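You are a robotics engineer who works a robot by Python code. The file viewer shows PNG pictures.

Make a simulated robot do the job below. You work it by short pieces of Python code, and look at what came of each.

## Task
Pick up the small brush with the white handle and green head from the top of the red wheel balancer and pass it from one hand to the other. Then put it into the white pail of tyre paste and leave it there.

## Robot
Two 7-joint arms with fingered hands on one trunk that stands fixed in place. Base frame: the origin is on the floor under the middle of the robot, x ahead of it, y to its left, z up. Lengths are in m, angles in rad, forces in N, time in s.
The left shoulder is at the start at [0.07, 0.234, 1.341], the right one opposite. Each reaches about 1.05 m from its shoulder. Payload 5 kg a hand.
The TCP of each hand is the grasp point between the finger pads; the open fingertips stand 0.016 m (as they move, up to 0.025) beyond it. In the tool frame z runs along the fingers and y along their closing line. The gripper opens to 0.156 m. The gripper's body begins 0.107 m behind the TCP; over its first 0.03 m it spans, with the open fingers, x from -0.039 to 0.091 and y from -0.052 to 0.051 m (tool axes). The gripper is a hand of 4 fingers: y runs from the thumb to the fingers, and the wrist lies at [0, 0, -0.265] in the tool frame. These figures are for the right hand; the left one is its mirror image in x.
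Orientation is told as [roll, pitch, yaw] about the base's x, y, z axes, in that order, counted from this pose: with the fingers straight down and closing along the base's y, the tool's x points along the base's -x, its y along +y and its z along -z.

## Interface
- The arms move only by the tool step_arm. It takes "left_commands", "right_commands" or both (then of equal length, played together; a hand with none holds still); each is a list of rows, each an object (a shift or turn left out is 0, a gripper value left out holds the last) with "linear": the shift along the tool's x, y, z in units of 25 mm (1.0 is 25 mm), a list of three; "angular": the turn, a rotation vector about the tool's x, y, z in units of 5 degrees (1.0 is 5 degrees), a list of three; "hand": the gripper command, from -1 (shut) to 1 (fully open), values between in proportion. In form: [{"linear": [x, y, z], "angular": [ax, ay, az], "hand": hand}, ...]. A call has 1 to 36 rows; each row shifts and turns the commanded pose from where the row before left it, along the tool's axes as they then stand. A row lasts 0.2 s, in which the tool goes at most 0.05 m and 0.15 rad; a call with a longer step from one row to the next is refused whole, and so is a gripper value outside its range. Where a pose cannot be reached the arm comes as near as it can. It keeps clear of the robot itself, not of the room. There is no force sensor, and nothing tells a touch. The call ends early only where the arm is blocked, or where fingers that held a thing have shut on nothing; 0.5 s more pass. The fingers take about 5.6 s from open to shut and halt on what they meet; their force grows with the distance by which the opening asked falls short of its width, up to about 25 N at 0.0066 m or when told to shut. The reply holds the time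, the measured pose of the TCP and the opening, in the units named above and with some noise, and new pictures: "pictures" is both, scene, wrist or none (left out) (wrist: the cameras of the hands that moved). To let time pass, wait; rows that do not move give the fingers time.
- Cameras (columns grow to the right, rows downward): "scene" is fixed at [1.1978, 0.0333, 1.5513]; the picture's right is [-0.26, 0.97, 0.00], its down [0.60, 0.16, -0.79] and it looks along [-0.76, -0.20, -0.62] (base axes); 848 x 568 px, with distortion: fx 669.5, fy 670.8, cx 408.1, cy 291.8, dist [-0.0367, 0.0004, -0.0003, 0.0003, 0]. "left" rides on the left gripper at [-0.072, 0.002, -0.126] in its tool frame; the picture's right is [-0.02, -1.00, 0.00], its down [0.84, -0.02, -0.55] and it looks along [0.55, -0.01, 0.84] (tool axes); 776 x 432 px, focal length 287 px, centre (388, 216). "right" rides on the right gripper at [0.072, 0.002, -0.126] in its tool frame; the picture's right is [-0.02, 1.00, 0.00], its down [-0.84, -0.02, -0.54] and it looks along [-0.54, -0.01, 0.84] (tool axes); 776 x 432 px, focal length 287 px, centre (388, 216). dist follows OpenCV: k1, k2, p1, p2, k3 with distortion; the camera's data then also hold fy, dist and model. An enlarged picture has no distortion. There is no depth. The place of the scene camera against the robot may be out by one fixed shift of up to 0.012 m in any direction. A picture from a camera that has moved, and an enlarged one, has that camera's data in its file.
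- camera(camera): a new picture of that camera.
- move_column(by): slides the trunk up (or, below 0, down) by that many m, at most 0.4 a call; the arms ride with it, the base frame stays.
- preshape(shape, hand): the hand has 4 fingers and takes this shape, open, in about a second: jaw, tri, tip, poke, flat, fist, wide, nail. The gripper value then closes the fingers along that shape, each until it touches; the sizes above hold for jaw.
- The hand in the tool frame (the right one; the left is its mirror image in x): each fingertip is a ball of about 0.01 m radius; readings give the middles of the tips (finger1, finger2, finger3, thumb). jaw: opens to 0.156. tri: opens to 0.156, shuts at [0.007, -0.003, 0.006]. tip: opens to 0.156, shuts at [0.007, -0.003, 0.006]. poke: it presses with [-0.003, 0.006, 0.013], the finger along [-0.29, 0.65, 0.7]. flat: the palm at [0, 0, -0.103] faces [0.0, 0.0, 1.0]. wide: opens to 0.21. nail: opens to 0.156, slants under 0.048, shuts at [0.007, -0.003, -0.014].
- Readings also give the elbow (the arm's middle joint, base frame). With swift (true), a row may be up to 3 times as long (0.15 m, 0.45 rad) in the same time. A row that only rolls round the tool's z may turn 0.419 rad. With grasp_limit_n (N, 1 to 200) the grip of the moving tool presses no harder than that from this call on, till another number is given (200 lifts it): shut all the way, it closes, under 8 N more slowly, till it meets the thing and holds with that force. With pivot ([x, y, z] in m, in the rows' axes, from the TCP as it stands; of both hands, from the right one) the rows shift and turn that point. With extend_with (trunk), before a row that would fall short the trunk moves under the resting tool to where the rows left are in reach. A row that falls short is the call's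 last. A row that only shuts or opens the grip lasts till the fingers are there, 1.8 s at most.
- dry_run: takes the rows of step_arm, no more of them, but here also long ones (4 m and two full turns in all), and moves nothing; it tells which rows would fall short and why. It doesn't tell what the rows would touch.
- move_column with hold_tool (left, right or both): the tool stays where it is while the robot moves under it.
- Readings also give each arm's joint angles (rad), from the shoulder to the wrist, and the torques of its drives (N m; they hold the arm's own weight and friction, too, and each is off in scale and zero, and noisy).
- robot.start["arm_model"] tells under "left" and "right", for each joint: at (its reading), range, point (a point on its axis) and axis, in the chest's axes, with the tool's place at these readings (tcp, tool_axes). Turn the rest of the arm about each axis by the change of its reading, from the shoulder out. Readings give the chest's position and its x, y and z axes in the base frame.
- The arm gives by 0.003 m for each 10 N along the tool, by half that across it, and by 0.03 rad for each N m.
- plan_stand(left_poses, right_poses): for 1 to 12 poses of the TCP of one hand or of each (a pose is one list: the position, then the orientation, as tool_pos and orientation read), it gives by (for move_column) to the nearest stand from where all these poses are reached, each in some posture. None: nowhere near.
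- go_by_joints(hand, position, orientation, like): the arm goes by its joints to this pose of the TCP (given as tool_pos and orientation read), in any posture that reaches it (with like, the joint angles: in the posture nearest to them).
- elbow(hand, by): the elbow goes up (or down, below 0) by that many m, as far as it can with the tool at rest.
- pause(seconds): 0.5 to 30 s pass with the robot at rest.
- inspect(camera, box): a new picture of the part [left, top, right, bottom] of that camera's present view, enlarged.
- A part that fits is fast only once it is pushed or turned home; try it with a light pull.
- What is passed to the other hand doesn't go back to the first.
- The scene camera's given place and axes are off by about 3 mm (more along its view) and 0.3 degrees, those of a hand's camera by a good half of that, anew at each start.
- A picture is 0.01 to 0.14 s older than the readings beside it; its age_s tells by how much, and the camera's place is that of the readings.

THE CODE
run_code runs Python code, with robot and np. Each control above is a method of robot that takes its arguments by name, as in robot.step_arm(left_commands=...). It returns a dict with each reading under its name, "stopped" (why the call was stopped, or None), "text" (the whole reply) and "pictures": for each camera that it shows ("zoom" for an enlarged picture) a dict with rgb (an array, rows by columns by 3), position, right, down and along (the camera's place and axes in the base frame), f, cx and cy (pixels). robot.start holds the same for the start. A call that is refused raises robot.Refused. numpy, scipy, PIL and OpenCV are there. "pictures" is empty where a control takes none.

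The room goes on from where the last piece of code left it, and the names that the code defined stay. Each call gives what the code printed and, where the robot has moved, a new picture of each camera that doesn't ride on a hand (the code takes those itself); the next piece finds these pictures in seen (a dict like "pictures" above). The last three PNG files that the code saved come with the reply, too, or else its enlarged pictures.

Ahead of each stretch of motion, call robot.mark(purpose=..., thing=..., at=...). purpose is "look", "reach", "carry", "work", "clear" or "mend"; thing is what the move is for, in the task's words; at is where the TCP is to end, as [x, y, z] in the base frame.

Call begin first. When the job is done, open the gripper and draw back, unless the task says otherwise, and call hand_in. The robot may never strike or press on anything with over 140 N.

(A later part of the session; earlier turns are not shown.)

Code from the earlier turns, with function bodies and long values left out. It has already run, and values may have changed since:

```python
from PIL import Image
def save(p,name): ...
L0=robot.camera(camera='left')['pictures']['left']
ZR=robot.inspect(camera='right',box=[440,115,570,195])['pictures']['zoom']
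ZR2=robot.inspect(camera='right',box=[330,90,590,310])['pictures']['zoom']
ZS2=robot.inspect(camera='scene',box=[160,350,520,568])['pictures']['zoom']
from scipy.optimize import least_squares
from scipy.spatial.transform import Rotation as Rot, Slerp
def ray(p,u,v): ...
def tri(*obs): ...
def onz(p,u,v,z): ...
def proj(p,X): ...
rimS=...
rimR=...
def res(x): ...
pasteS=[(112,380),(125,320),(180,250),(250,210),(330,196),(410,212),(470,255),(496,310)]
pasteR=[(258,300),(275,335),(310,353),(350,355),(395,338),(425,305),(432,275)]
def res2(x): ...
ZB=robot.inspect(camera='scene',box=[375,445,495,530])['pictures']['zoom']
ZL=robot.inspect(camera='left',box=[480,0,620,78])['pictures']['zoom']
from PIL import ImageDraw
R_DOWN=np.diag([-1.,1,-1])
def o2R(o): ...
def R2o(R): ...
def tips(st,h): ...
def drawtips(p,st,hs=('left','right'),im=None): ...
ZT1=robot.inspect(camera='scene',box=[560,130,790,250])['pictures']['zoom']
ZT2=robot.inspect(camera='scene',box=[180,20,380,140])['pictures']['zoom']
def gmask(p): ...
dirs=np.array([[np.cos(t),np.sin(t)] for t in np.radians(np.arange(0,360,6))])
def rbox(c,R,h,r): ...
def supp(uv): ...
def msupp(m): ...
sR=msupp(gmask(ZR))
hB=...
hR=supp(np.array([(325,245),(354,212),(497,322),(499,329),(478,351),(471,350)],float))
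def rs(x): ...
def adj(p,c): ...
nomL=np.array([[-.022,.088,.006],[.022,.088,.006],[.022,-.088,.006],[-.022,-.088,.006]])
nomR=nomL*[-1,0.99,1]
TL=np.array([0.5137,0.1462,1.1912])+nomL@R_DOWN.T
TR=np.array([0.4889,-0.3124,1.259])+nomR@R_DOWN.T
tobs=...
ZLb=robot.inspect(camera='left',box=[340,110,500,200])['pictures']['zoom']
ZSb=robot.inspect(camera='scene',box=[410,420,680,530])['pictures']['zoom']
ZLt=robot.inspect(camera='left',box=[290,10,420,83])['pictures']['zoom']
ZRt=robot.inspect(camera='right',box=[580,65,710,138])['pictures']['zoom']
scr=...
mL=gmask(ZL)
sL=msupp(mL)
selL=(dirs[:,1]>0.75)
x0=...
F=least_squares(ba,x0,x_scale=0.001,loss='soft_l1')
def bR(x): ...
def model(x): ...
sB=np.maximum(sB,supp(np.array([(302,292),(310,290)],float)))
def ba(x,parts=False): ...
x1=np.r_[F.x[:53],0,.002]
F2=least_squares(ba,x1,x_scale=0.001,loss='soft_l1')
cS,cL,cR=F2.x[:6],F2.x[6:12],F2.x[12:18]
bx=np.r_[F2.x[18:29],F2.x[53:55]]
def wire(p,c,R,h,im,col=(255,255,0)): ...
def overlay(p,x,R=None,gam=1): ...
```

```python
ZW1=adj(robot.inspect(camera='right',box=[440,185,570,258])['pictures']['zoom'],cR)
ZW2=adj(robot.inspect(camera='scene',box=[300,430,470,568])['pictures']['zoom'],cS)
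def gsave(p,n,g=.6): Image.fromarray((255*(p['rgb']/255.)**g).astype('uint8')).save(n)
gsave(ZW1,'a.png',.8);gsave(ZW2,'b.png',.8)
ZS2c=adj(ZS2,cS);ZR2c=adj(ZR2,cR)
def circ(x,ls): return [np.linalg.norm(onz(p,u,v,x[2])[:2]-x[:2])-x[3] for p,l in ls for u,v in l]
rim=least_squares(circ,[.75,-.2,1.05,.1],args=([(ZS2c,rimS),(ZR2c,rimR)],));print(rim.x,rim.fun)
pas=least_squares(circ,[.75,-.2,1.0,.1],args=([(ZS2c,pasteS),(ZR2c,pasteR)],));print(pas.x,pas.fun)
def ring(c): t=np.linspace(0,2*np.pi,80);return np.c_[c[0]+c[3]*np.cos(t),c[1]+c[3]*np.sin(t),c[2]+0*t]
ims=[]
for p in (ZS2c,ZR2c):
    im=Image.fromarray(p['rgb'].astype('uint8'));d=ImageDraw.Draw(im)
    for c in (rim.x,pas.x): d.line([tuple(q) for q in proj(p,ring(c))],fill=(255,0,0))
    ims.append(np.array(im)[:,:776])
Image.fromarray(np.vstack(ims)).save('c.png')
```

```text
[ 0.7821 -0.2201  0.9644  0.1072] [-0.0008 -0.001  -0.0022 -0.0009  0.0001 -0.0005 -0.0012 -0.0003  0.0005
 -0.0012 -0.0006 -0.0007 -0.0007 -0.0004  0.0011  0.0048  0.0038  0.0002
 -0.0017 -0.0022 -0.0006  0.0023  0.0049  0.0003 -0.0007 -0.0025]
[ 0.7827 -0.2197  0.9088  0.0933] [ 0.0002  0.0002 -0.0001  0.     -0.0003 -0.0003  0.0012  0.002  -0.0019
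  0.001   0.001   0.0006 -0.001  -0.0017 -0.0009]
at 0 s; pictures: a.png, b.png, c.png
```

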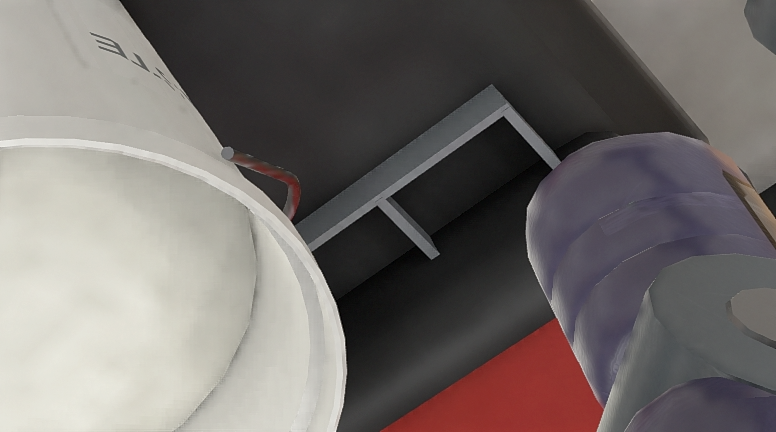

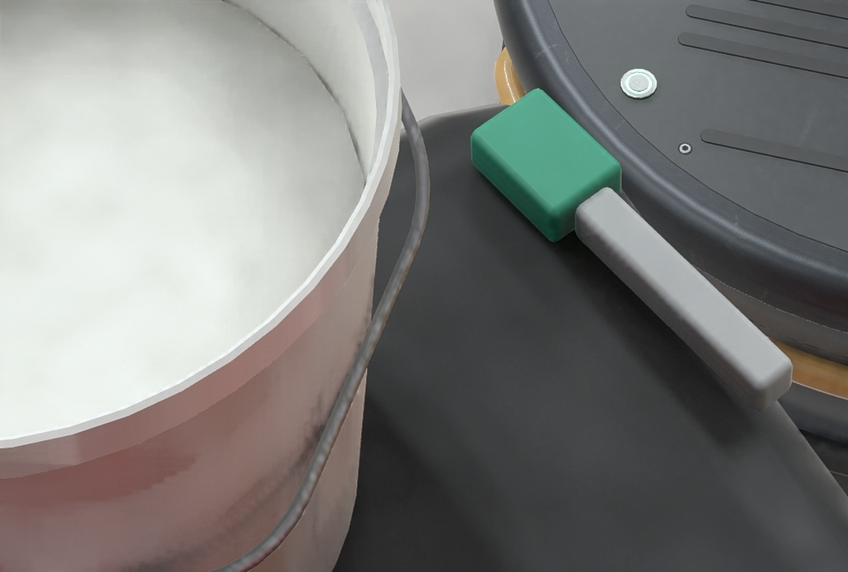

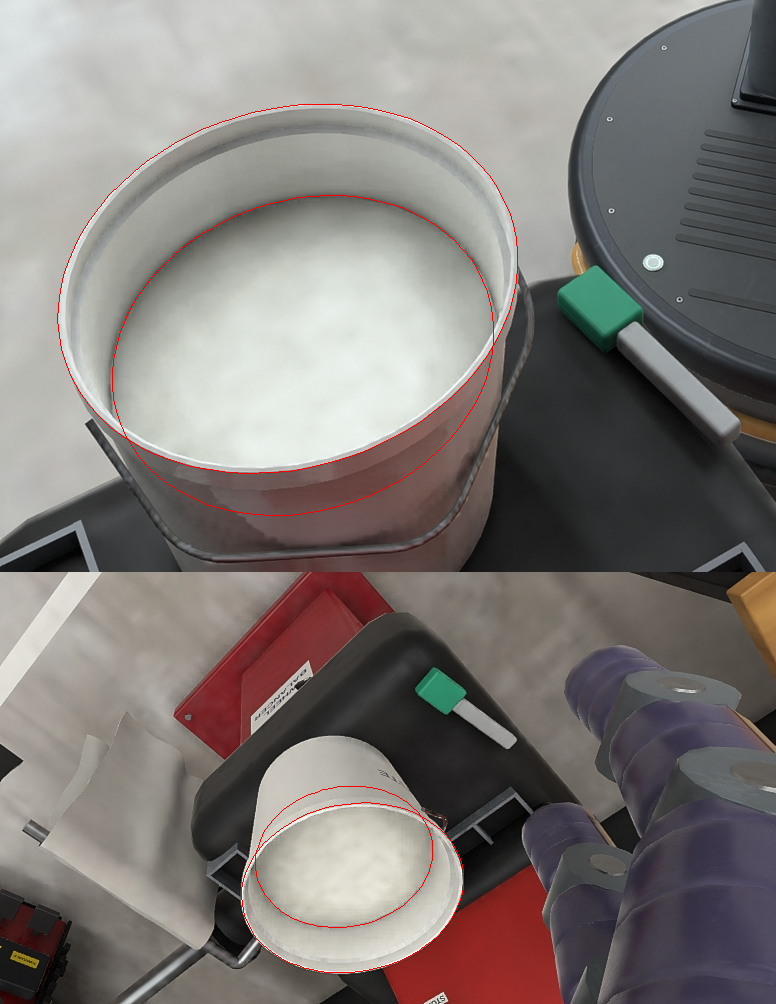

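```python
psi=bx[3];ax=np.array([np.cos(psi),np.sin(psi),0]);nn=np.array([np.sin(psi),-np.cos(psi),0]);hc=bx[:3].copy()
def bf(X): X=np.asarray(X);return np.array([(X-hc)@ax,(X-hc)@nn,X[2]])
for a,b in (((228,153),(393,80)),((292,182),(422,170)),((292,182),(420,215))):
    X,e=tri((ZW1,*a),(ZW2,*b));print('bail',X,bf(X),e)
print('pail',bf(rim.x[:3]))
print('tray',bf(tri((ZS2c,745,544),(ZW1,509,104))[0]))
AM=robot.start['arm_model']
def fk(h,q,chest=np.array([0,0,1.3415])):
    m=AM[h];R=np.eye(3);t=np.zeros(3);ps=[]
    for i in range(7):
        p=np.array(m['point'][i]);ps.append(R@p+t+chest)
        Q=Rot.from_rotvec(np.array(m['axis'][i])*(q[i]-m['at'][i])).as_matrix()
        t=t+R@(p-Q@p);R=R@Q
    return R@np.array(m['tcp'])+t+chest,R@np.array(m['tool_axes']).T,np.array(ps)
cmd={'left':(np.array([0.5137,0.1462,1.1912]),R_DOWN.copy()),'right':(np.array([0.4889,-0.3124,1.259]),R_DOWN.copy())}
from scipy.interpolate import PchipInterpolator,CubicSpline
def g(w): return float(np.clip(w/0.156*2-1,-1,1))
def ease(n,a=.25):
    t=(np.arange(n)+.5)/n;v=np.minimum(1,np.minimum(t,1-t)/a);return np.cumsum(v)/v.sum()
def path(p0,R0,wps,n,us=None):
    P_=np.array([p0]+[w[0] for w in wps]);O=np.unwrap(np.array([R2o(R0)]+[w[1] for w in wps],float),axis=0)
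    if us is None:
        d=np.maximum(np.linalg.norm(np.diff(P_,axis=0),axis=1),np.linalg.norm(np.diff(O,axis=0),axis=1)*.25);us=np.r_[0,np.cumsum(d)]/d.sum()
    u=ease(n);return [(p,o2R(o)) for p,o in zip(PchipInterpolator(us,P_)(u),PchipInterpolator(us,O)(u))]
def rows(p0,R0,poses,hand=None):
    out=[]
    for i,(p,R) in enumerate(poses):
        r={'linear':(R0.T@(p-p0)/.025).tolist(),'angular':(Rot.from_matrix(R0.T@R).as_rotvec()/np.radians(5)).tolist()}
        if hand is not None: r['hand']=float(hand[i] if np.ndim(hand) else hand)
        out.append(r);p0,R0=p,R
    return out
G=hc+0.014*ax;G[2]=0.7975
pre=G+[0,0,.06]-0.03*nn
H=np.array([.56,-.04,1.12])
pl=path(*cmd['left'],[(pre,[0,0,psi]),],8)+[(G,o2R([0,0,psi]))]
pl+=path(*pl[-1],[(G+[0,0,.08]-.03*nn,[0,0,psi]),(H,[-np.pi/2,0,0.0])],20)
print(robot.dry_run(left_commands=rows(*cmd['left'],pl))['text'])
pr=path(*cmd['right'],[(H+[.069,-.07,0],[np.pi/2,0,0])],12)+[(H+[.069,0,0],o2R([np.pi/2,0,0]))]
pr+=path(*pr[-1],[(H+[.09,-.08,0],[np.pi/2-.2,0,0]),(np.array([.8,-.22,1.02]),[0,0,0]),(np.array([.8,-.22,.925]),[0,0,0])],20)
print(robot.dry_run(right_commands=rows(*cmd['right'],pr))['text'])
```

```text
bail [ 0.7141 -0.1396  0.9107] [0.0152 0.0798 0.9107] [0.0065, 0.0065]
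bail [ 0.7339 -0.1189  0.9022] [0.0435 0.0839 0.9022] [0.0005, 0.0005]
bail [ 0.7411 -0.1162  0.892 ] [0.0499 0.0882 0.892 ] [0.001, 0.001]
pail [-0.0111  0.1818  0.9644]
tray [0.1646 0.0409 0.7952]
every row is in reach
left fingertips at the last pose, as now bent (base frame): [[0.582, -0.046, 1.032], [0.538, -0.046, 1.032], [0.538, -0.046, 1.208], [0.582, -0.046, 1.208]]
right hand would fall short: row 24, 25, 26, 27, 28, 29, 30, 31, 32, 33 (row 24: joint 1, 2 at its end (1 is at the shoulder); short by 0.005 m and 0.035 rad; another posture of the arm reaches the last pose; with extend_with the robot looks for a place from which the rows are in reach)
right fingertips at the last pose, as now bent (base frame): [[0.778, -0.133, 0.919], [0.822, -0.133, 0.919], [0.822, -0.307, 0.919], [0.778, -0.307, 0.919]]
at 0 s; pictures: scene
```

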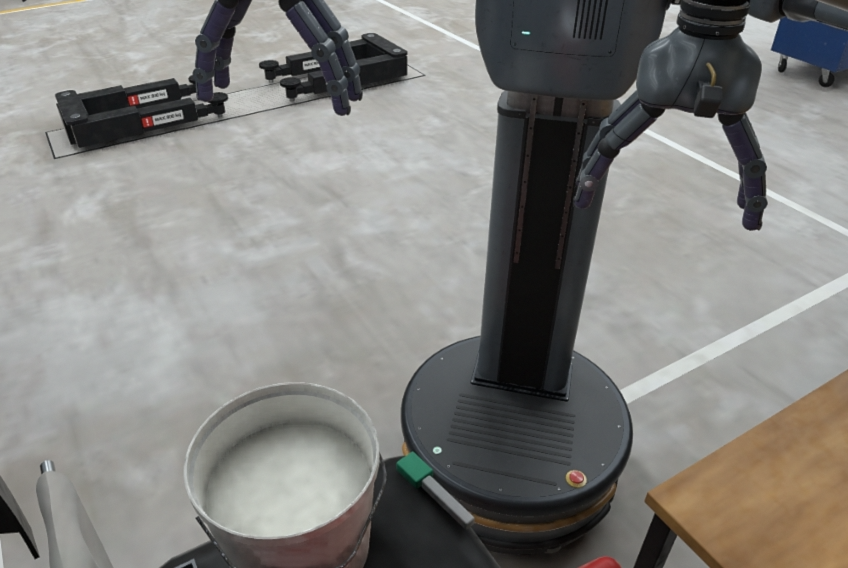

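```python
def ik(h,p,R,q0,w=0.002):
    rg=np.array(AM[h]['range'])
    def r(q):
        P_,R_,_=fk(h,q);return np.r_[P_-p,.3*Rot.from_matrix(R_@R.T).as_rotvec(),w*(q-q0)]
    s=least_squares(r,np.clip(q0,rg[:,0]+.02,rg[:,1]-.02),bounds=(rg[:,0],rg[:,1]));return s.x,np.linalg.norm(s.fun[:6])
qR=np.array(AM['right']['at'])
for tgt,o in ((H+[.069,-.10,0],[np.pi/2,0,0]),(H+[.05,-.16,0.02],[1.3,0,0])):
  for q0 in ([1,.6,-1,1.5,-1,1.2,2],[1,.6,-1,1.5,0,1.2,1.5]):
    q,e=ik('right',tgt,o2R(o),np.array(q0));print(q,e)
    for t in np.linspace(0,1,6):
        P_,R_,J=fk('right',qR+(q-qR)*t);print('   ',P_,R2o(R_),J[3])
for o in ([0,0,0],[0,-.2,0],[0.1,-.3,0]):
    q2,e=ik('right',np.array([.805,-.22,.93]),o2R(o),q);print(q2,e,fk('right',q2)[2][3])
```

```text
[ 0.4644  0.8097 -0.5989  1.3594 -0.625   1.3405  1.4428] 1.830912938875185e-05
    [ 0.4885 -0.3127  1.2593] [ 0.     -0.0002 -0.0001] [ 0.1142 -0.5122  1.5536]
    [ 0.5144 -0.3411  1.2491] [ 0.355  -0.0245 -0.0847] [ 0.0967 -0.5623  1.4671]
    [ 0.5419 -0.3474  1.2188] [ 0.7    -0.0227 -0.1295] [ 0.0985 -0.5842  1.3696]
    [ 0.5732 -0.3194  1.1778] [ 1.0235 -0.0082 -0.1301] [ 0.1204 -0.576   1.2728]
    [ 0.6053 -0.2499  1.14  ] [ 1.3165  0.0041 -0.0856] [ 0.1593 -0.5385  1.1882]
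    [ 0.629 -0.14   1.12 ] [1.5708 0.     0.    ] [ 0.2086 -0.4752  1.1251]
[ 0.7567  1.02   -1.1206  1.42   -0.2443  1.2261  1.2317] 7.421064107998959e-06
    [ 0.4885 -0.3127  1.2593] [ 0.     -0.0002 -0.0001] [ 0.1142 -0.5122  1.5536]
    [ 0.5055 -0.341   1.2467] [ 0.3903  0.0017 -0.0868] [ 0.0881 -0.5581  1.479 ]
    [ 0.5308 -0.343   1.2193] [ 0.7673  0.0048 -0.1209] [ 0.0874 -0.5821  1.3943]
    [ 0.5645 -0.3117  1.1835] [ 1.1044  0.0075 -0.1149] [ 0.1132 -0.5826  1.3122]
    [ 0.601  -0.2429  1.148 ] [ 1.3786  0.0083 -0.0736] [ 0.1614 -0.5602  1.2443]
    [ 0.629 -0.14   1.12 ] [1.5708 0.     0.    ] [ 0.2238 -0.5175  1.1994]
[ 0.5776  1.0811 -0.704   1.4695 -0.6529  1.3356  1.5289] 2.27134713408561e-05
    [ 0.4885 -0.3127  1.2593] [ 0.     -0.0002 -0.0001] [ 0.1142 -0.5122  1.5536]
    [ 0.5077 -0.344   1.2517] [ 0.2948 -0.0214 -0.0905] [ 0.0927 -0.5554  1.4847]
    [ 0.5292 -0.3541  1.2279] [ 0.5838 -0.0185 -0.1366] [ 0.0898 -0.5799  1.4066]
    [ 0.5553 -0.3353  1.195 ] [ 0.8544 -0.005  -0.1352] [ 0.1069 -0.5842  1.328 ]
    [ 0.5844 -0.2836  1.1627] [ 1.0964  0.005  -0.0878] [ 0.1423 -0.5685  1.2571]
    [ 0.61 -0.2   1.14] [1.3 0.  0. ] [ 0.1913 -0.5337  1.2011]
[ 0.8787  1.2074 -1.1447  1.5032 -0.4291  1.251   1.4   ] 9.018528353747766e-06
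    [ 0.4885 -0.3127  1.2593] [ 0.     -0.0002 -0.0001] [ 0.1142 -0.5122  1.5536]
    [ 0.5019 -0.3493  1.2509] [ 0.3178 -0.0098 -0.1055] [ 0.0832 -0.5529  1.4912]
    [ 0.5214 -0.3588  1.227 ] [ 0.6299 -0.0036 -0.1518] [ 0.0767 -0.5777  1.4195]
    [ 0.5491 -0.3365  1.1953] [ 0.9113  0.0067 -0.1437] [ 0.0961 -0.5854  1.3495]
    [ 0.5814 -0.2816  1.1646] [ 1.1408  0.0104 -0.0895] [ 0.1382 -0.5762  1.2918]
    [ 0.61 -0.2   1.14] [1.3 0.  0. ] [ 0.1962 -0.5514  1.2545]
[ 1.4558  0.359  -1.8427  0.5481 -1.3573  1.3172  1.7474] 5.6715834693233234e-05 [ 0.4067 -0.3274  1.2939]
[ 1.431   0.5661 -1.7075  0.9159 -1.6111  1.1444  1.9493] 3.0965849223473314e-05 [ 0.3802 -0.3946  1.2935]
[ 1.3604  0.6799 -1.6053  1.0435 -1.6459  1.0294  1.935 ] 3.36860000239157e-05 [ 0.357  -0.429   1.2792]
at 0 s; pictures: none, as the robot has not moved
```

```python
last=robot.start
def go(h,poses,hand=None,pics='none',**kw):
    global last
    r=robot.step_arm(**{h+'_commands':rows(*cmd[h],poses,hand)},pictures=pics,**kw);last=r
    cmd[h]=(poses[-1][0].copy(),poses[-1][1].copy())
    print('stopped',r['stopped'],'t',r['t'],'cmd',cmd[h][0],R2o(cmd[h][1]))
    for k in('tool_pos','orientation','gripper_width','fingertips','joint angles','joint torques','elbow'): print(h,k,r[h+'_'+k])
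    return r
pre=G+[0,0,.055]-0.012*nn
robot.mark(purpose='reach',thing='small brush',at=G.tolist())
pl=path(*cmd['left'],[(G+[0,0,.17]-0.06*nn+0.02*ax,[0,0,psi*.85]),(pre,[0,0,psi])],17)
r=go('left',pl,g(0.056),'wrist')
L1=adj(r['pictures']['left'],np.zeros(6));overlay(L1,bx).save('a.png')
ZL1=robot.inspect(camera='left',box=[238,0,538,200])['pictures']['zoom'];overlay(ZL1,bx,gam=.7).save('b.png')
```

```text
stopped None t 3.8 cmd [ 0.6386 -0.0875  0.8525] [0.     0.     0.9539]
left tool_pos [0.64, -0.0864, 0.8539]
left orientation [0.002, 0.007, 0.956]
left gripper_width 0.0556
left fingertips [[-0.0216, 0.0369, 0.0057], [0.0217, 0.0368, 0.0065], [0.0221, -0.0368, 0.0054], [-0.0218, -0.0366, 0.0062]]
left joint angles [1.166, 0.136, -1.464, 0.976, -1.927, 1.388, 0.236]
left joint torques [30.34, -2.53, 10.64, 5.34, 1.1, 0.0, -0.07]
left elbow [0.3926, 0.2489, 1.2044]
at 4 s; pictures: scene, a.png, b.png
```

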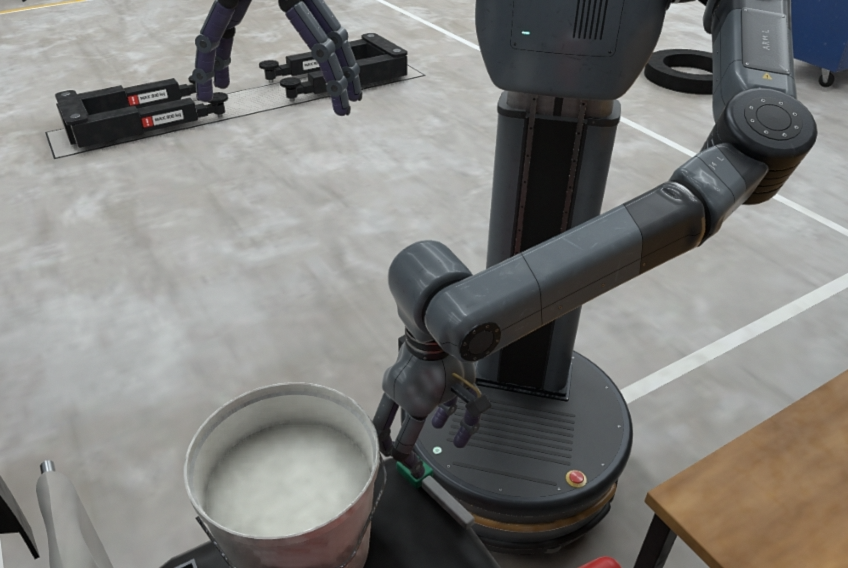

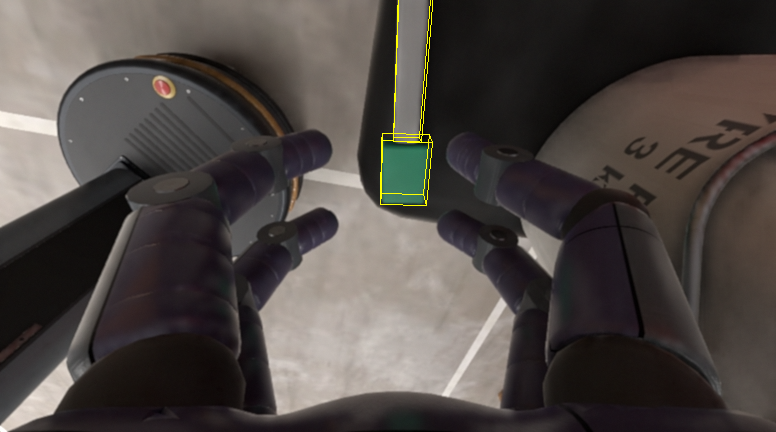

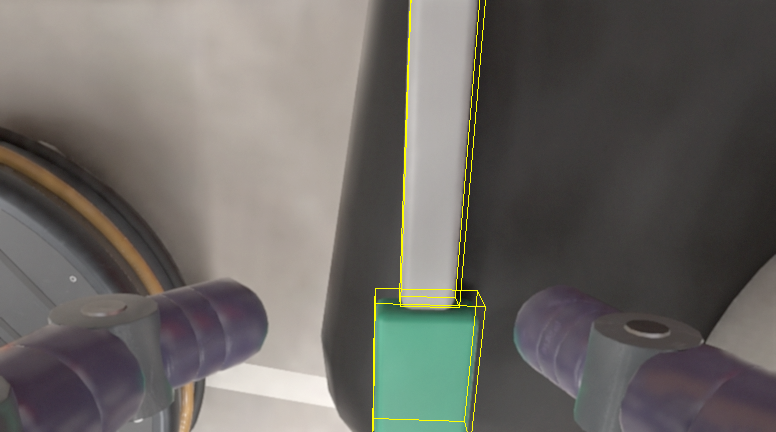

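```python
rr=[robot.inspect(camera='left',box=[320,120,490,215]) for _ in range(4)]
def avgp(ps):
    q=dict(ps[-1])
    for k in('position','right','down','along'): q[k]=np.mean([p[k] for p in ps],0)
    return q
ZL2=avgp([x['pictures']['zoom'] for x in rr]);print([x.get('left_tool_pos') for x in rr],[x.get('left_orientation') for x in rr])
def cLnow(R): Q=R@R_DOWN.T;return np.r_[Q@cL[:3],Q@cL[3:]]
sL2=msupp(gmask(ZL2));Q1=Rot.from_euler('z',psi).as_matrix()
def ba2(x):
    c=x[6:12];b=np.r_[x[18:29],x[53:55]];a,h=model(b)
    p=adj(ZL2,np.r_[Q1@c[:3],Q1@c[3:]])
    return np.r_[ba(x),(supp(proj(p,a))-sL2)/8]
F3=least_squares(ba2,F2.x,x_scale=0.001,loss='soft_l1')
cS,cL,cR=F3.x[:6],F3.x[6:12],F3.x[12:18];bx=np.r_[F3.x[18:29],F3.x[53:55]]
print(cS,cL,cR,bx,sep='\n');print(np.std(F3.fun[-60:]))
overlay(adj(ZL2,cLnow(cmd['left'][1])),bx,gam=.7).save('a.png')
ZR3=robot.inspect(camera='right',box=[420,90,620,230])['pictures']['zoom'];gsave(ZR3,'b.png',.7)
ZS3=robot.inspect(camera='scene',box=[340,330,540,540])['pictures']['zoom'];drawtips(adj(ZS3,cS),last,['left']).save('c.png')
for uv in((648,212),(128,195),(530,165)):
    o,d=ray(L1,*uv);p,R=cmd['left'];o=R.T@(o-p);d=R.T@d;print(o+d*(-.027-o[0])/d[0])
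```

```text
[None, None, None, None] [None, None, None, None]
[ 0.0052  0.005   0.0082 -0.0071  0.0012 -0.0012]
[ 0.002  -0.0005  0.0021 -0.0024 -0.0008 -0.0025]
[ 0.0001 -0.0015 -0.0008 -0.001   0.0008 -0.0004]
[ 0.6405 -0.1061  0.7896  0.9536  0.0232  0.0164  0.0094  0.0456  0.0087
  0.0052  0.0054  0.052   0.0047]
0.43156321290791483
[-0.027  -0.0771 -0.0538]
[-0.027   0.0789 -0.0508]
[-0.027  -0.0556 -0.02  ]
at 4 s; pictures: a.png, b.png, c.png
```

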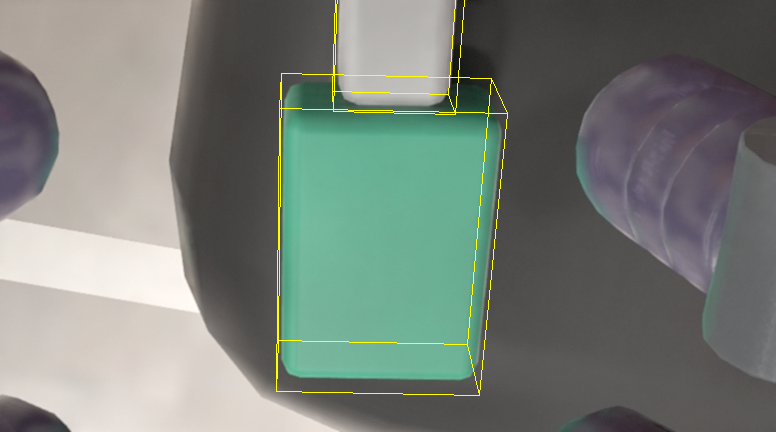

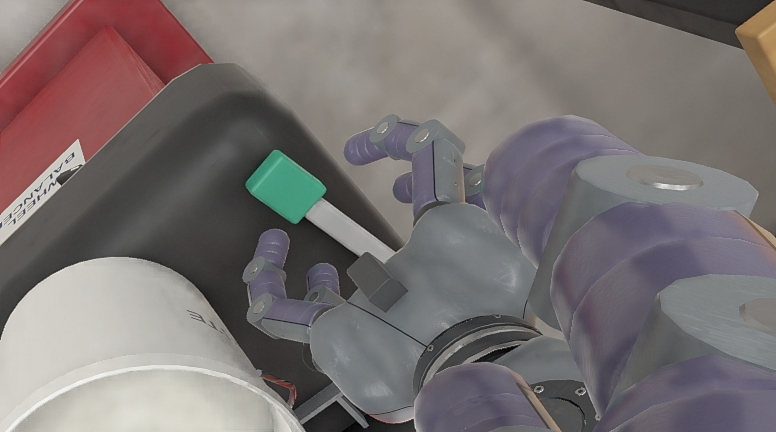

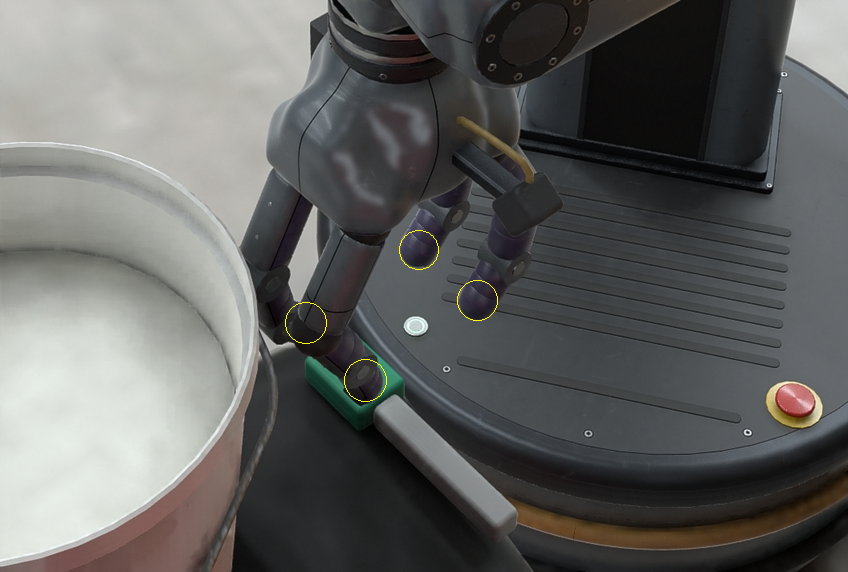

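```python
psi=bx[3];ax=np.array([np.cos(psi),np.sin(psi),0]);nn=np.array([np.sin(psi),-np.cos(psi),0]);hc=bx[:3].copy()
camL_t=o2R(last['left_orientation']).T@(L1['position']-np.array(last['left_tool_pos']));print(camL_t)
print('fk',fk('left',last['left_joint angles'],np.array(last['chest position']))[0],last['chest position'])
off=0.7*(np.array(last['left_tool_pos'])-cmd['left'][0])
G=hc+0.0132*ax;G[2]=0.7985
Gc=G-off
robot.mark(purpose='reach',thing='small brush',at=G.tolist())
pl=path(*cmd['left'],[(Gc+[0,0,.022]-0.001*nn,[0,0,psi]),(Gc,[0,0,psi])],6)
r=go('left',pl,g(0.046),'wrist')
L2=r['pictures']['left'];overlay(adj(L2,cLnow(cmd['left'][1])),bx,gam=.7).save('a.png')
ZR3=robot.inspect(camera='right',box=[440,115,580,195])['pictures']['zoom'];overlay(adj(ZR3,cR),bx,gam=.6).save('b.png')
ZS3=robot.inspect(camera='scene',box=[360,420,510,540])['pictures']['zoom'];gsave(ZS3,'c.png')
```

```text
[-0.0686  0.0023 -0.1254]
fk [ 0.6389 -0.0877  0.8537] [0.0003, 0.0001, 1.3415]
stopped None t 5.5 cmd [ 0.6472 -0.0961  0.7975] [0.     0.     0.9536]
left tool_pos [0.6506, -0.097, 0.8121]
left orientation [-0.031, 0.01, 0.958]
left gripper_width 0.0469
left fingertips [[-0.0219, 0.0321, 0.006], [0.0224, 0.0321, 0.0051], [0.0216, -0.0288, 0.004], [-0.0213, -0.0306, 0.0051]]
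left joint angles [1.121, 0.07, -1.475, 0.84, -1.948, 1.288, 0.183]
left joint torques [12.78, -2.32, 0.86, 2.55, 0.18, 1.0, -0.15]
left elbow [0.3908, 0.2265, 1.1905]
at 5 s; pictures: scene, a.png, b.png, c.png
```

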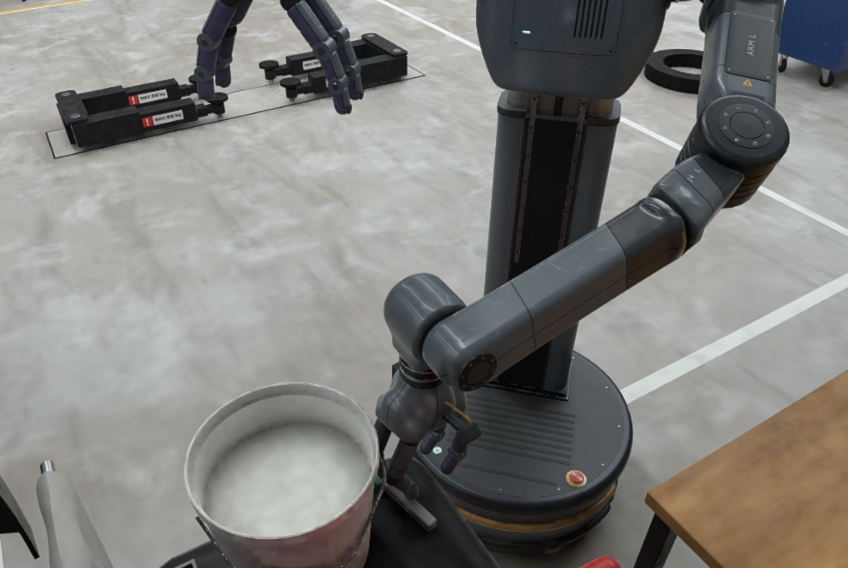

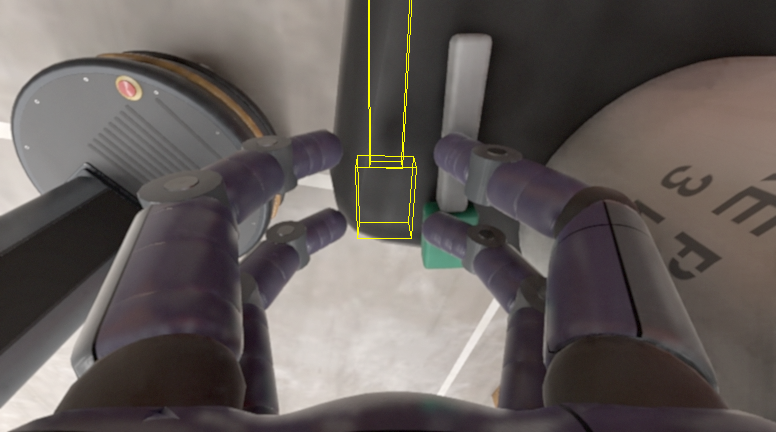

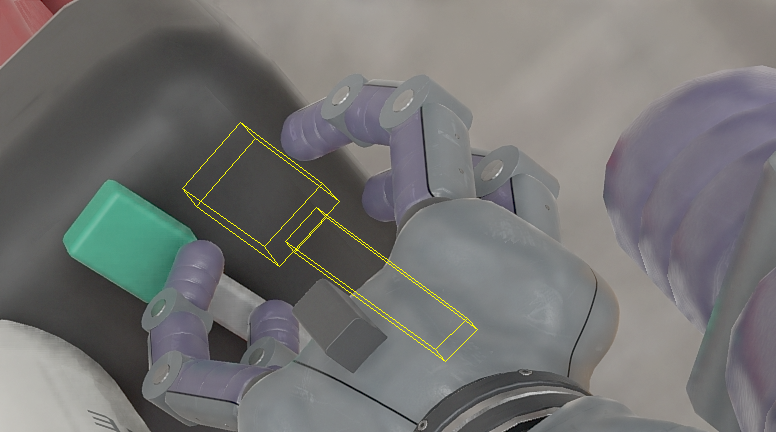

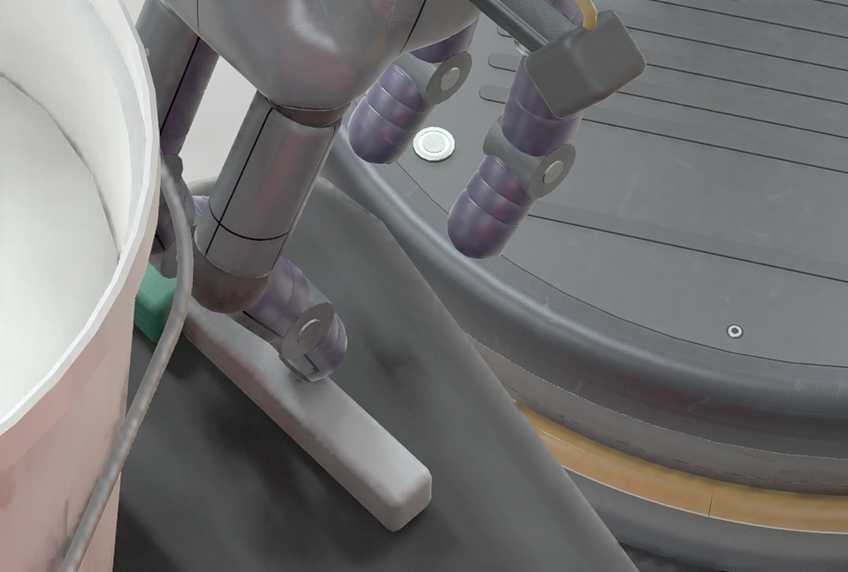

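```python
up=cmd['left'][0]+[0,0,.035]
robot.mark(purpose='mend',thing='small brush',at=up.tolist())
r=go('left',path(*cmd['left'],[(up,[0,0,psi])],3),None,'wrist')
L3=adj(r['pictures']['left'],cLnow(cmd['left'][1]));gsave(L3,'a.png',.7)
ZR4=adj(avgp([robot.inspect(camera='right',box=[430,125,560,198])['pictures']['zoom'] for _ in range(4)]),cR);gsave(ZR4,'b.png')
ZS4=adj(robot.inspect(camera='scene',box=[350,450,470,535])['pictures']['zoom'],cS);gsave(ZS4,'c.png')
```

```text
stopped None t 6.6 cmd [ 0.6472 -0.0961  0.8325] [0.     0.     0.9536]
left tool_pos [0.6465, -0.0947, 0.8321]
left orientation [-0.001, 0.005, 0.956]
left gripper_width 0.0454
left fingertips [[-0.0219, 0.0321, 0.006], [0.0224, 0.0321, 0.0051], [0.0212, -0.0344, 0.0059], [-0.0223, -0.0323, 0.0072]]
left joint angles [1.15, 0.086, -1.473, 0.881, -1.932, 1.351, 0.201]
left joint torques [31.48, -4.47, 9.88, 4.95, 1.19, 0.1, -0.15]
left elbow [0.3958, 0.2314, 1.2003]
at 7 s; pictures: scene, a.png, b.png, c.png
```

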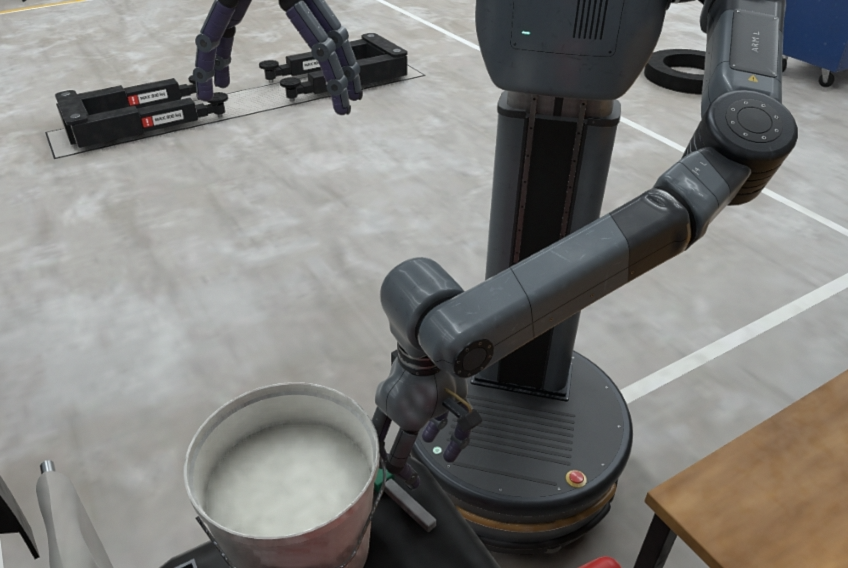

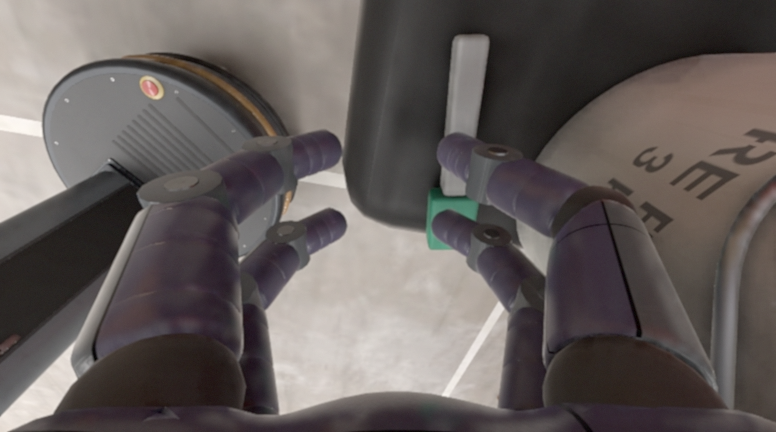

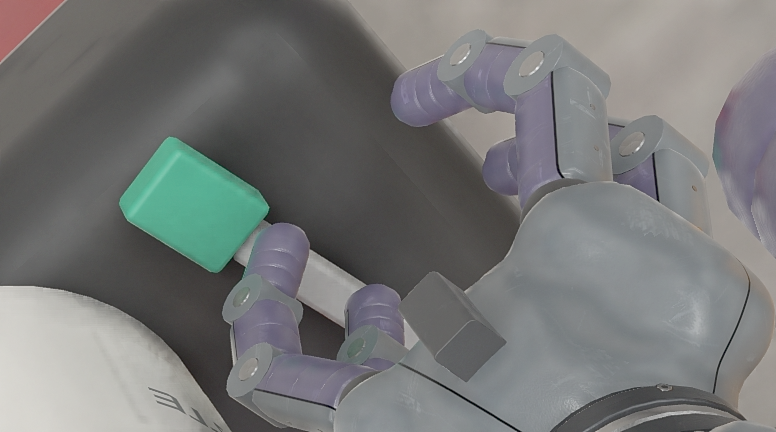

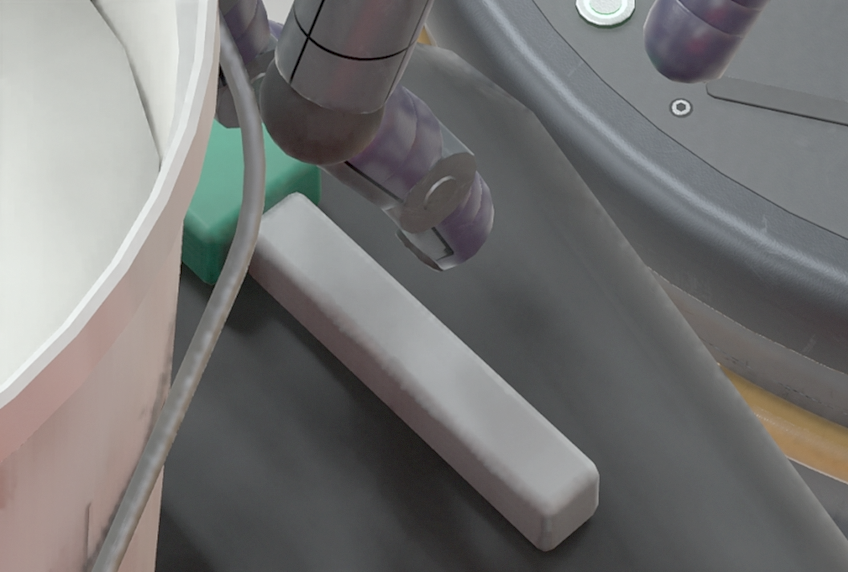

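```python
ZL4=adj(avgp([robot.inspect(camera='left',box=[300,20,640,260])['pictures']['zoom'] for _ in range(4)]),cLnow(cmd['left'][1]))
sR4=msupp(gmask(ZR4))
eS=supp(np.array([(597,470),(599,480),(598,508),(590,519),(550,550),(542,549),(534,542)],float));selS=(dirs@np.array([.75,.66]))>0.15
eL=supp(np.array([(452,39),(455,35),(486,34),(490,39)],float));selL4=dirs[:,1]<-.2
def mk(x): return np.array([x[0],x[1],x[2],x[3],.0228,.016,x[6],x[4],x[5],x[7],0,0,.0035])
def rs(x):
    a,h=model(mk(x))
    return np.r_[(supp(proj(ZR4,a))-sR4)/3,(supp(proj(ZS4,h))-eS)[selS]/5,(supp(proj(L3,h))-eL)[selL4]/2]
f=least_squares(rs,[.645,-.155,.789,.95,.044,.008,.009,.008],x_scale=.001);b2=mk(f.x);print(f.x,np.std(f.fun),bf(b2[:3]))
overlay(ZL4,b2,gam=.7).save('a.png');overlay(ZS4,b2,gam=.6).save('b.png')
p=adj(robot.inspect(camera='right',box=[330,90,590,310])['pictures']['zoom'],cR)
im=overlay(p,b2);d=ImageDraw.Draw(im)
for c in (rim.x,pas.x,[*rim.x[:2],.78,.085]): d.line([tuple(q) for q in proj(p,ring(c))],fill=(255,0,0))
im.save('c.png')
for uv in((10,286),(70,290),(130,315),(180,360)): print(np.linalg.norm(onz(ZR4,*uv,.781)[:2]-rim.x[:2]))
for uv in((537,160),(580,105),(640,70),(720,53)): print(np.linalg.norm(onz(L3,*uv,.781)[:2]-rim.x[:2]))
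```

```text
[ 0.6592 -0.158   0.7877  1.0051  0.0465  0.0092  0.0096  0.0045] 0.3457018187461648 [-0.0315  0.0453  0.7877]
0.08873305594873974
0.08881621022027016
0.0874661630773036
0.08619892543378818
0.08741453122771307
0.09156801000787132
0.09047426994742705
0.08950917901059248
at 7 s; pictures: a.png, b.png, c.png
```

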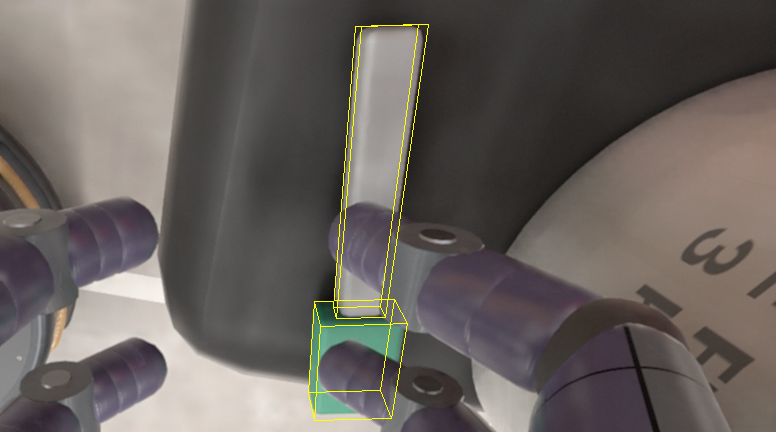

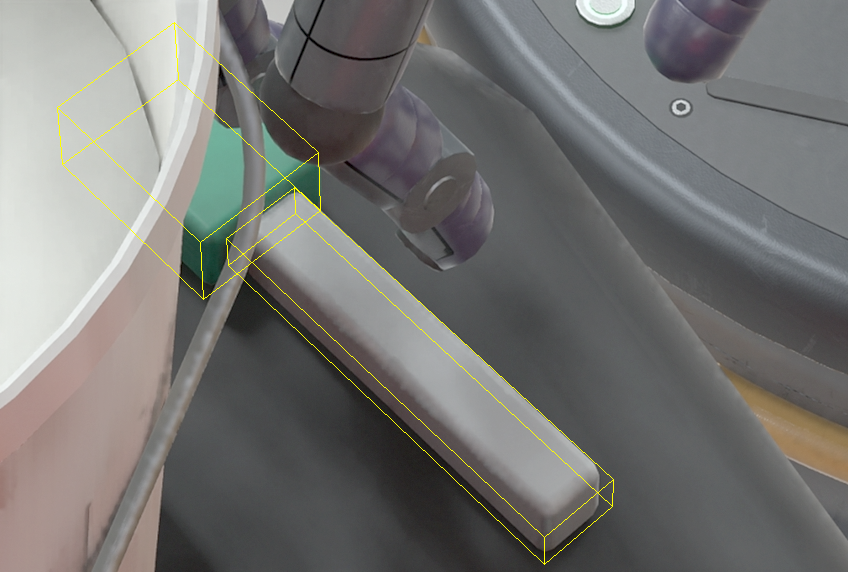

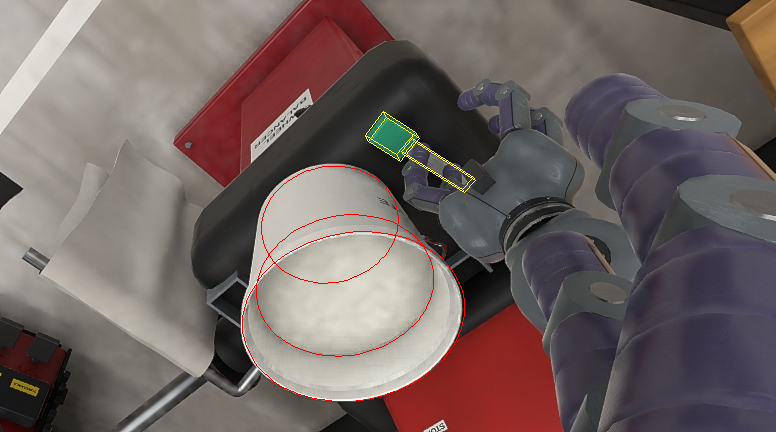

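```python
for uv in((83,205),(142,150),(186,135),(682,222),(634,160),(592,142)):
    o,d=ray(L0,*uv);o=R_DOWN.T@(o-np.array([0.5137,0.1462,1.1912]));d=R_DOWN.T@d;print(o+d*(-.027-o[0])/d[0])
hc=b2[:3].copy();psi=b2[3];ax=np.array([np.cos(psi),np.sin(psi),0]);nn=np.array([np.sin(psi),-np.cos(psi),0])
yw=psi+0.03;n2=np.array([np.sin(yw),-np.cos(yw),0])
M=hc+0.0145*ax+0.029*nn
W=M-0.088*n2;W[2]=0.7985
robot.mark(purpose='reach',thing='small brush',at=W.tolist())
Wp=W+[0,0,.024]
p0,R0_=cmd['left'];o0=R2o(R0_);pl=[]
for i in range(1,20):
    t=i/19;u=1-(1-t)**2.2;p=p0+(Wp-p0)*u;p[2]=p0[2]+(Wp[2]-p0[2])*t**2
    pl.append((p,o2R([0,0,o0[2]+(yw-o0[2])*u])))
r=go('left',pl,1.0,'wrist')
L5=adj(r['pictures']['left'],cLnow(cmd['left'][1]));overlay(L5,b2,gam=.7).save('a.png')
ZR5=adj(robot.inspect(camera='right',box=[430,125,560,198])['pictures']['zoom'],cR);overlay(ZR5,b2,gam=.7).save('b.png')
print([bf(t) for t in tips(r,'left')])
```

```text
[-0.027   0.088  -0.0571]
[-0.027  0.102 -0.014]
[-0.027   0.0961  0.0062]
[-0.027  -0.0822 -0.0594]
[-0.027  -0.1027 -0.012 ]
[-0.027  -0.0984  0.0107]
stopped None t 10.7 cmd [ 0.6158 -0.1164  0.8225] [0.     0.     1.0351]
left tool_pos [0.6147, -0.1163, 0.8229]
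left orientation [0.0, 0.0, 1.037]
left gripper_width 0.1557
left fingertips [[-0.0227, 0.0877, 0.0065], [0.0217, 0.0874, 0.0056], [0.0218, -0.0874, 0.0059], [-0.0213, -0.088, 0.0065]]
left joint angles [1.127, 0.077, -1.494, 0.949, -1.958, 1.349, 0.367]
left joint torques [30.05, -4.4, 10.02, 5.31, 1.09, 0.03, -0.1]
left elbow [0.3914, 0.2276, 1.1898]
[array([ 0.0312, -0.1483,  0.8164]), array([-0.0131, -0.1466,  0.8173]), array([-0.0077,  0.0281,  0.817 ]), array([0.0354, 0.0273, 0.8164])]
at 11 s; pictures: scene, a.png, b.png
```

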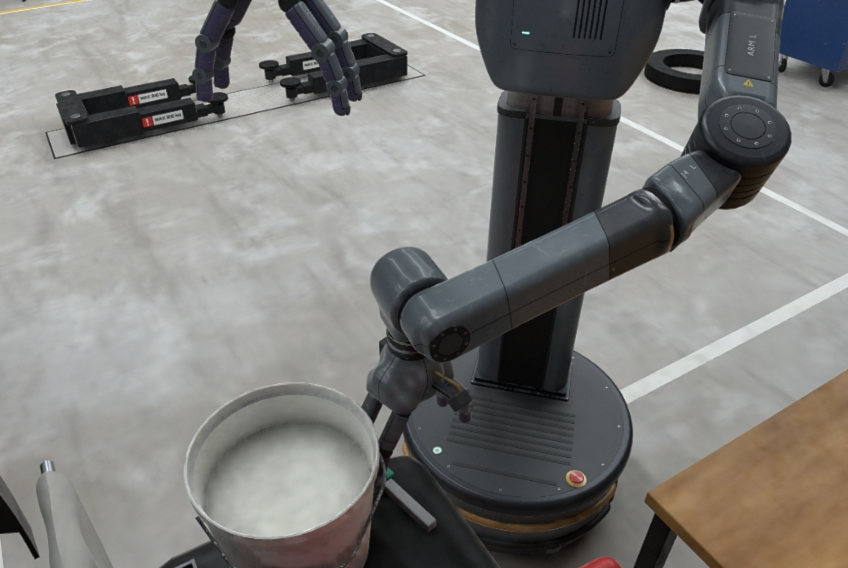

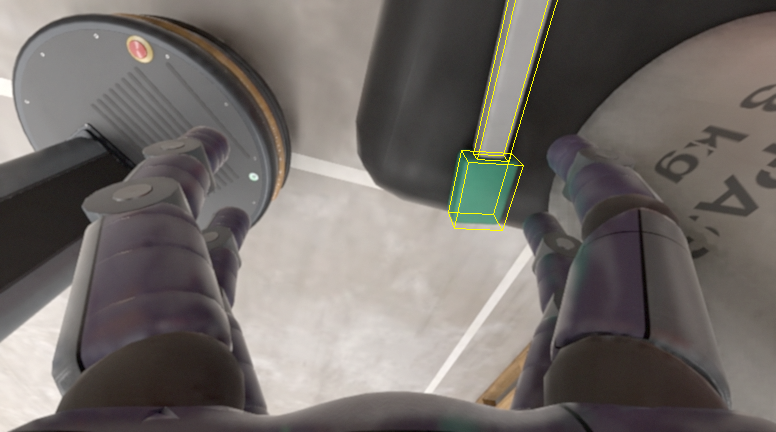

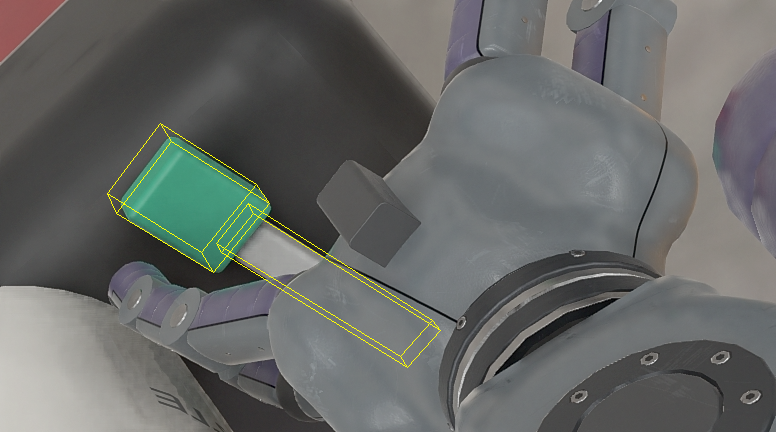

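```python
robot.mark(purpose='reach',thing='small brush',at=(W+0.014*n2).tolist())
Wc=W+0.001*n2+[0,0,-.0005]
r=go('left',path(*cmd['left'],[(Wc,[0,0,yw])],4),1.0,'wrist')
L6=adj(r['pictures']['left'],cLnow(cmd['left'][1]));overlay(L6,b2,gam=.7).save('a.png')
v,u=np.nonzero(gmask(L6));dev=np.linalg.norm(proj(L6,hc)-[u.mean(),v.mean()]);print('dev px',dev)
if r['left_joint torques'][0]>25 and abs(r['left_tool_pos'][2]-Wc[2])<.003 and dev<10:
    ws=np.linspace(.156,.04,23)[1:]
    pl=[(Wc+0.013*n2*((i+1)/22)**2,o2R([0,0,yw])) for i in range(22)]
    r=go('left',pl,[g(w) for w in ws],'wrist',grasp_limit_n=12)
    L7=adj(r['pictures']['left'],cLnow(cmd['left'][1]));gsave(L7,'b.png',.7)
    ZR5=adj(robot.inspect(camera='right',box=[440,115,570,188])['pictures']['zoom'],cR);gsave(ZR5,'c.png',.7)
```

```text
stopped None t 11.8 cmd [ 0.6167 -0.1169  0.798 ] [0.     0.     1.0351]
left tool_pos [0.6172, -0.1173, 0.7976]
left orientation [0.002, 0.001, 1.036]
left gripper_width 0.1557
left fingertips [[-0.0227, 0.0877, 0.0065], [0.0217, 0.0874, 0.0056], [0.0218, -0.0874, 0.0059], [-0.0213, -0.088, 0.0065]]
left joint angles [1.101, 0.047, -1.504, 0.885, -1.967, 1.311, 0.34]
left joint torques [30.57, -3.67, 9.49, 5.65, 1.02, -0.01, -0.02]
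left elbow [0.3869, 0.2188, 1.1882]
dev px 2.9038875023174815
stopped None t 19.9 cmd [ 0.6278 -0.1235  0.798 ] [0.     0.     1.0351]
left tool_pos [0.6273, -0.1236, 0.7994]
left orientation [0.001, 0.0, 1.039]
left gripper_width 0.0402
left fingertips [[-0.0224, 0.0294, 0.0059], [0.0217, 0.0295, 0.0072], [0.0224, -0.0306, 0.0069], [-0.022, -0.0294, 0.0059]]
left joint angles [1.107, 0.009, -1.497, 0.815, -1.962, 1.306, 0.309]
left joint torques [30.73, -4.39, 8.84, 5.43, 0.96, 0.09, -0.06]
left elbow [0.3875, 0.2041, 1.1844]
at 20 s; pictures: scene, a.png, b.png, c.png
```

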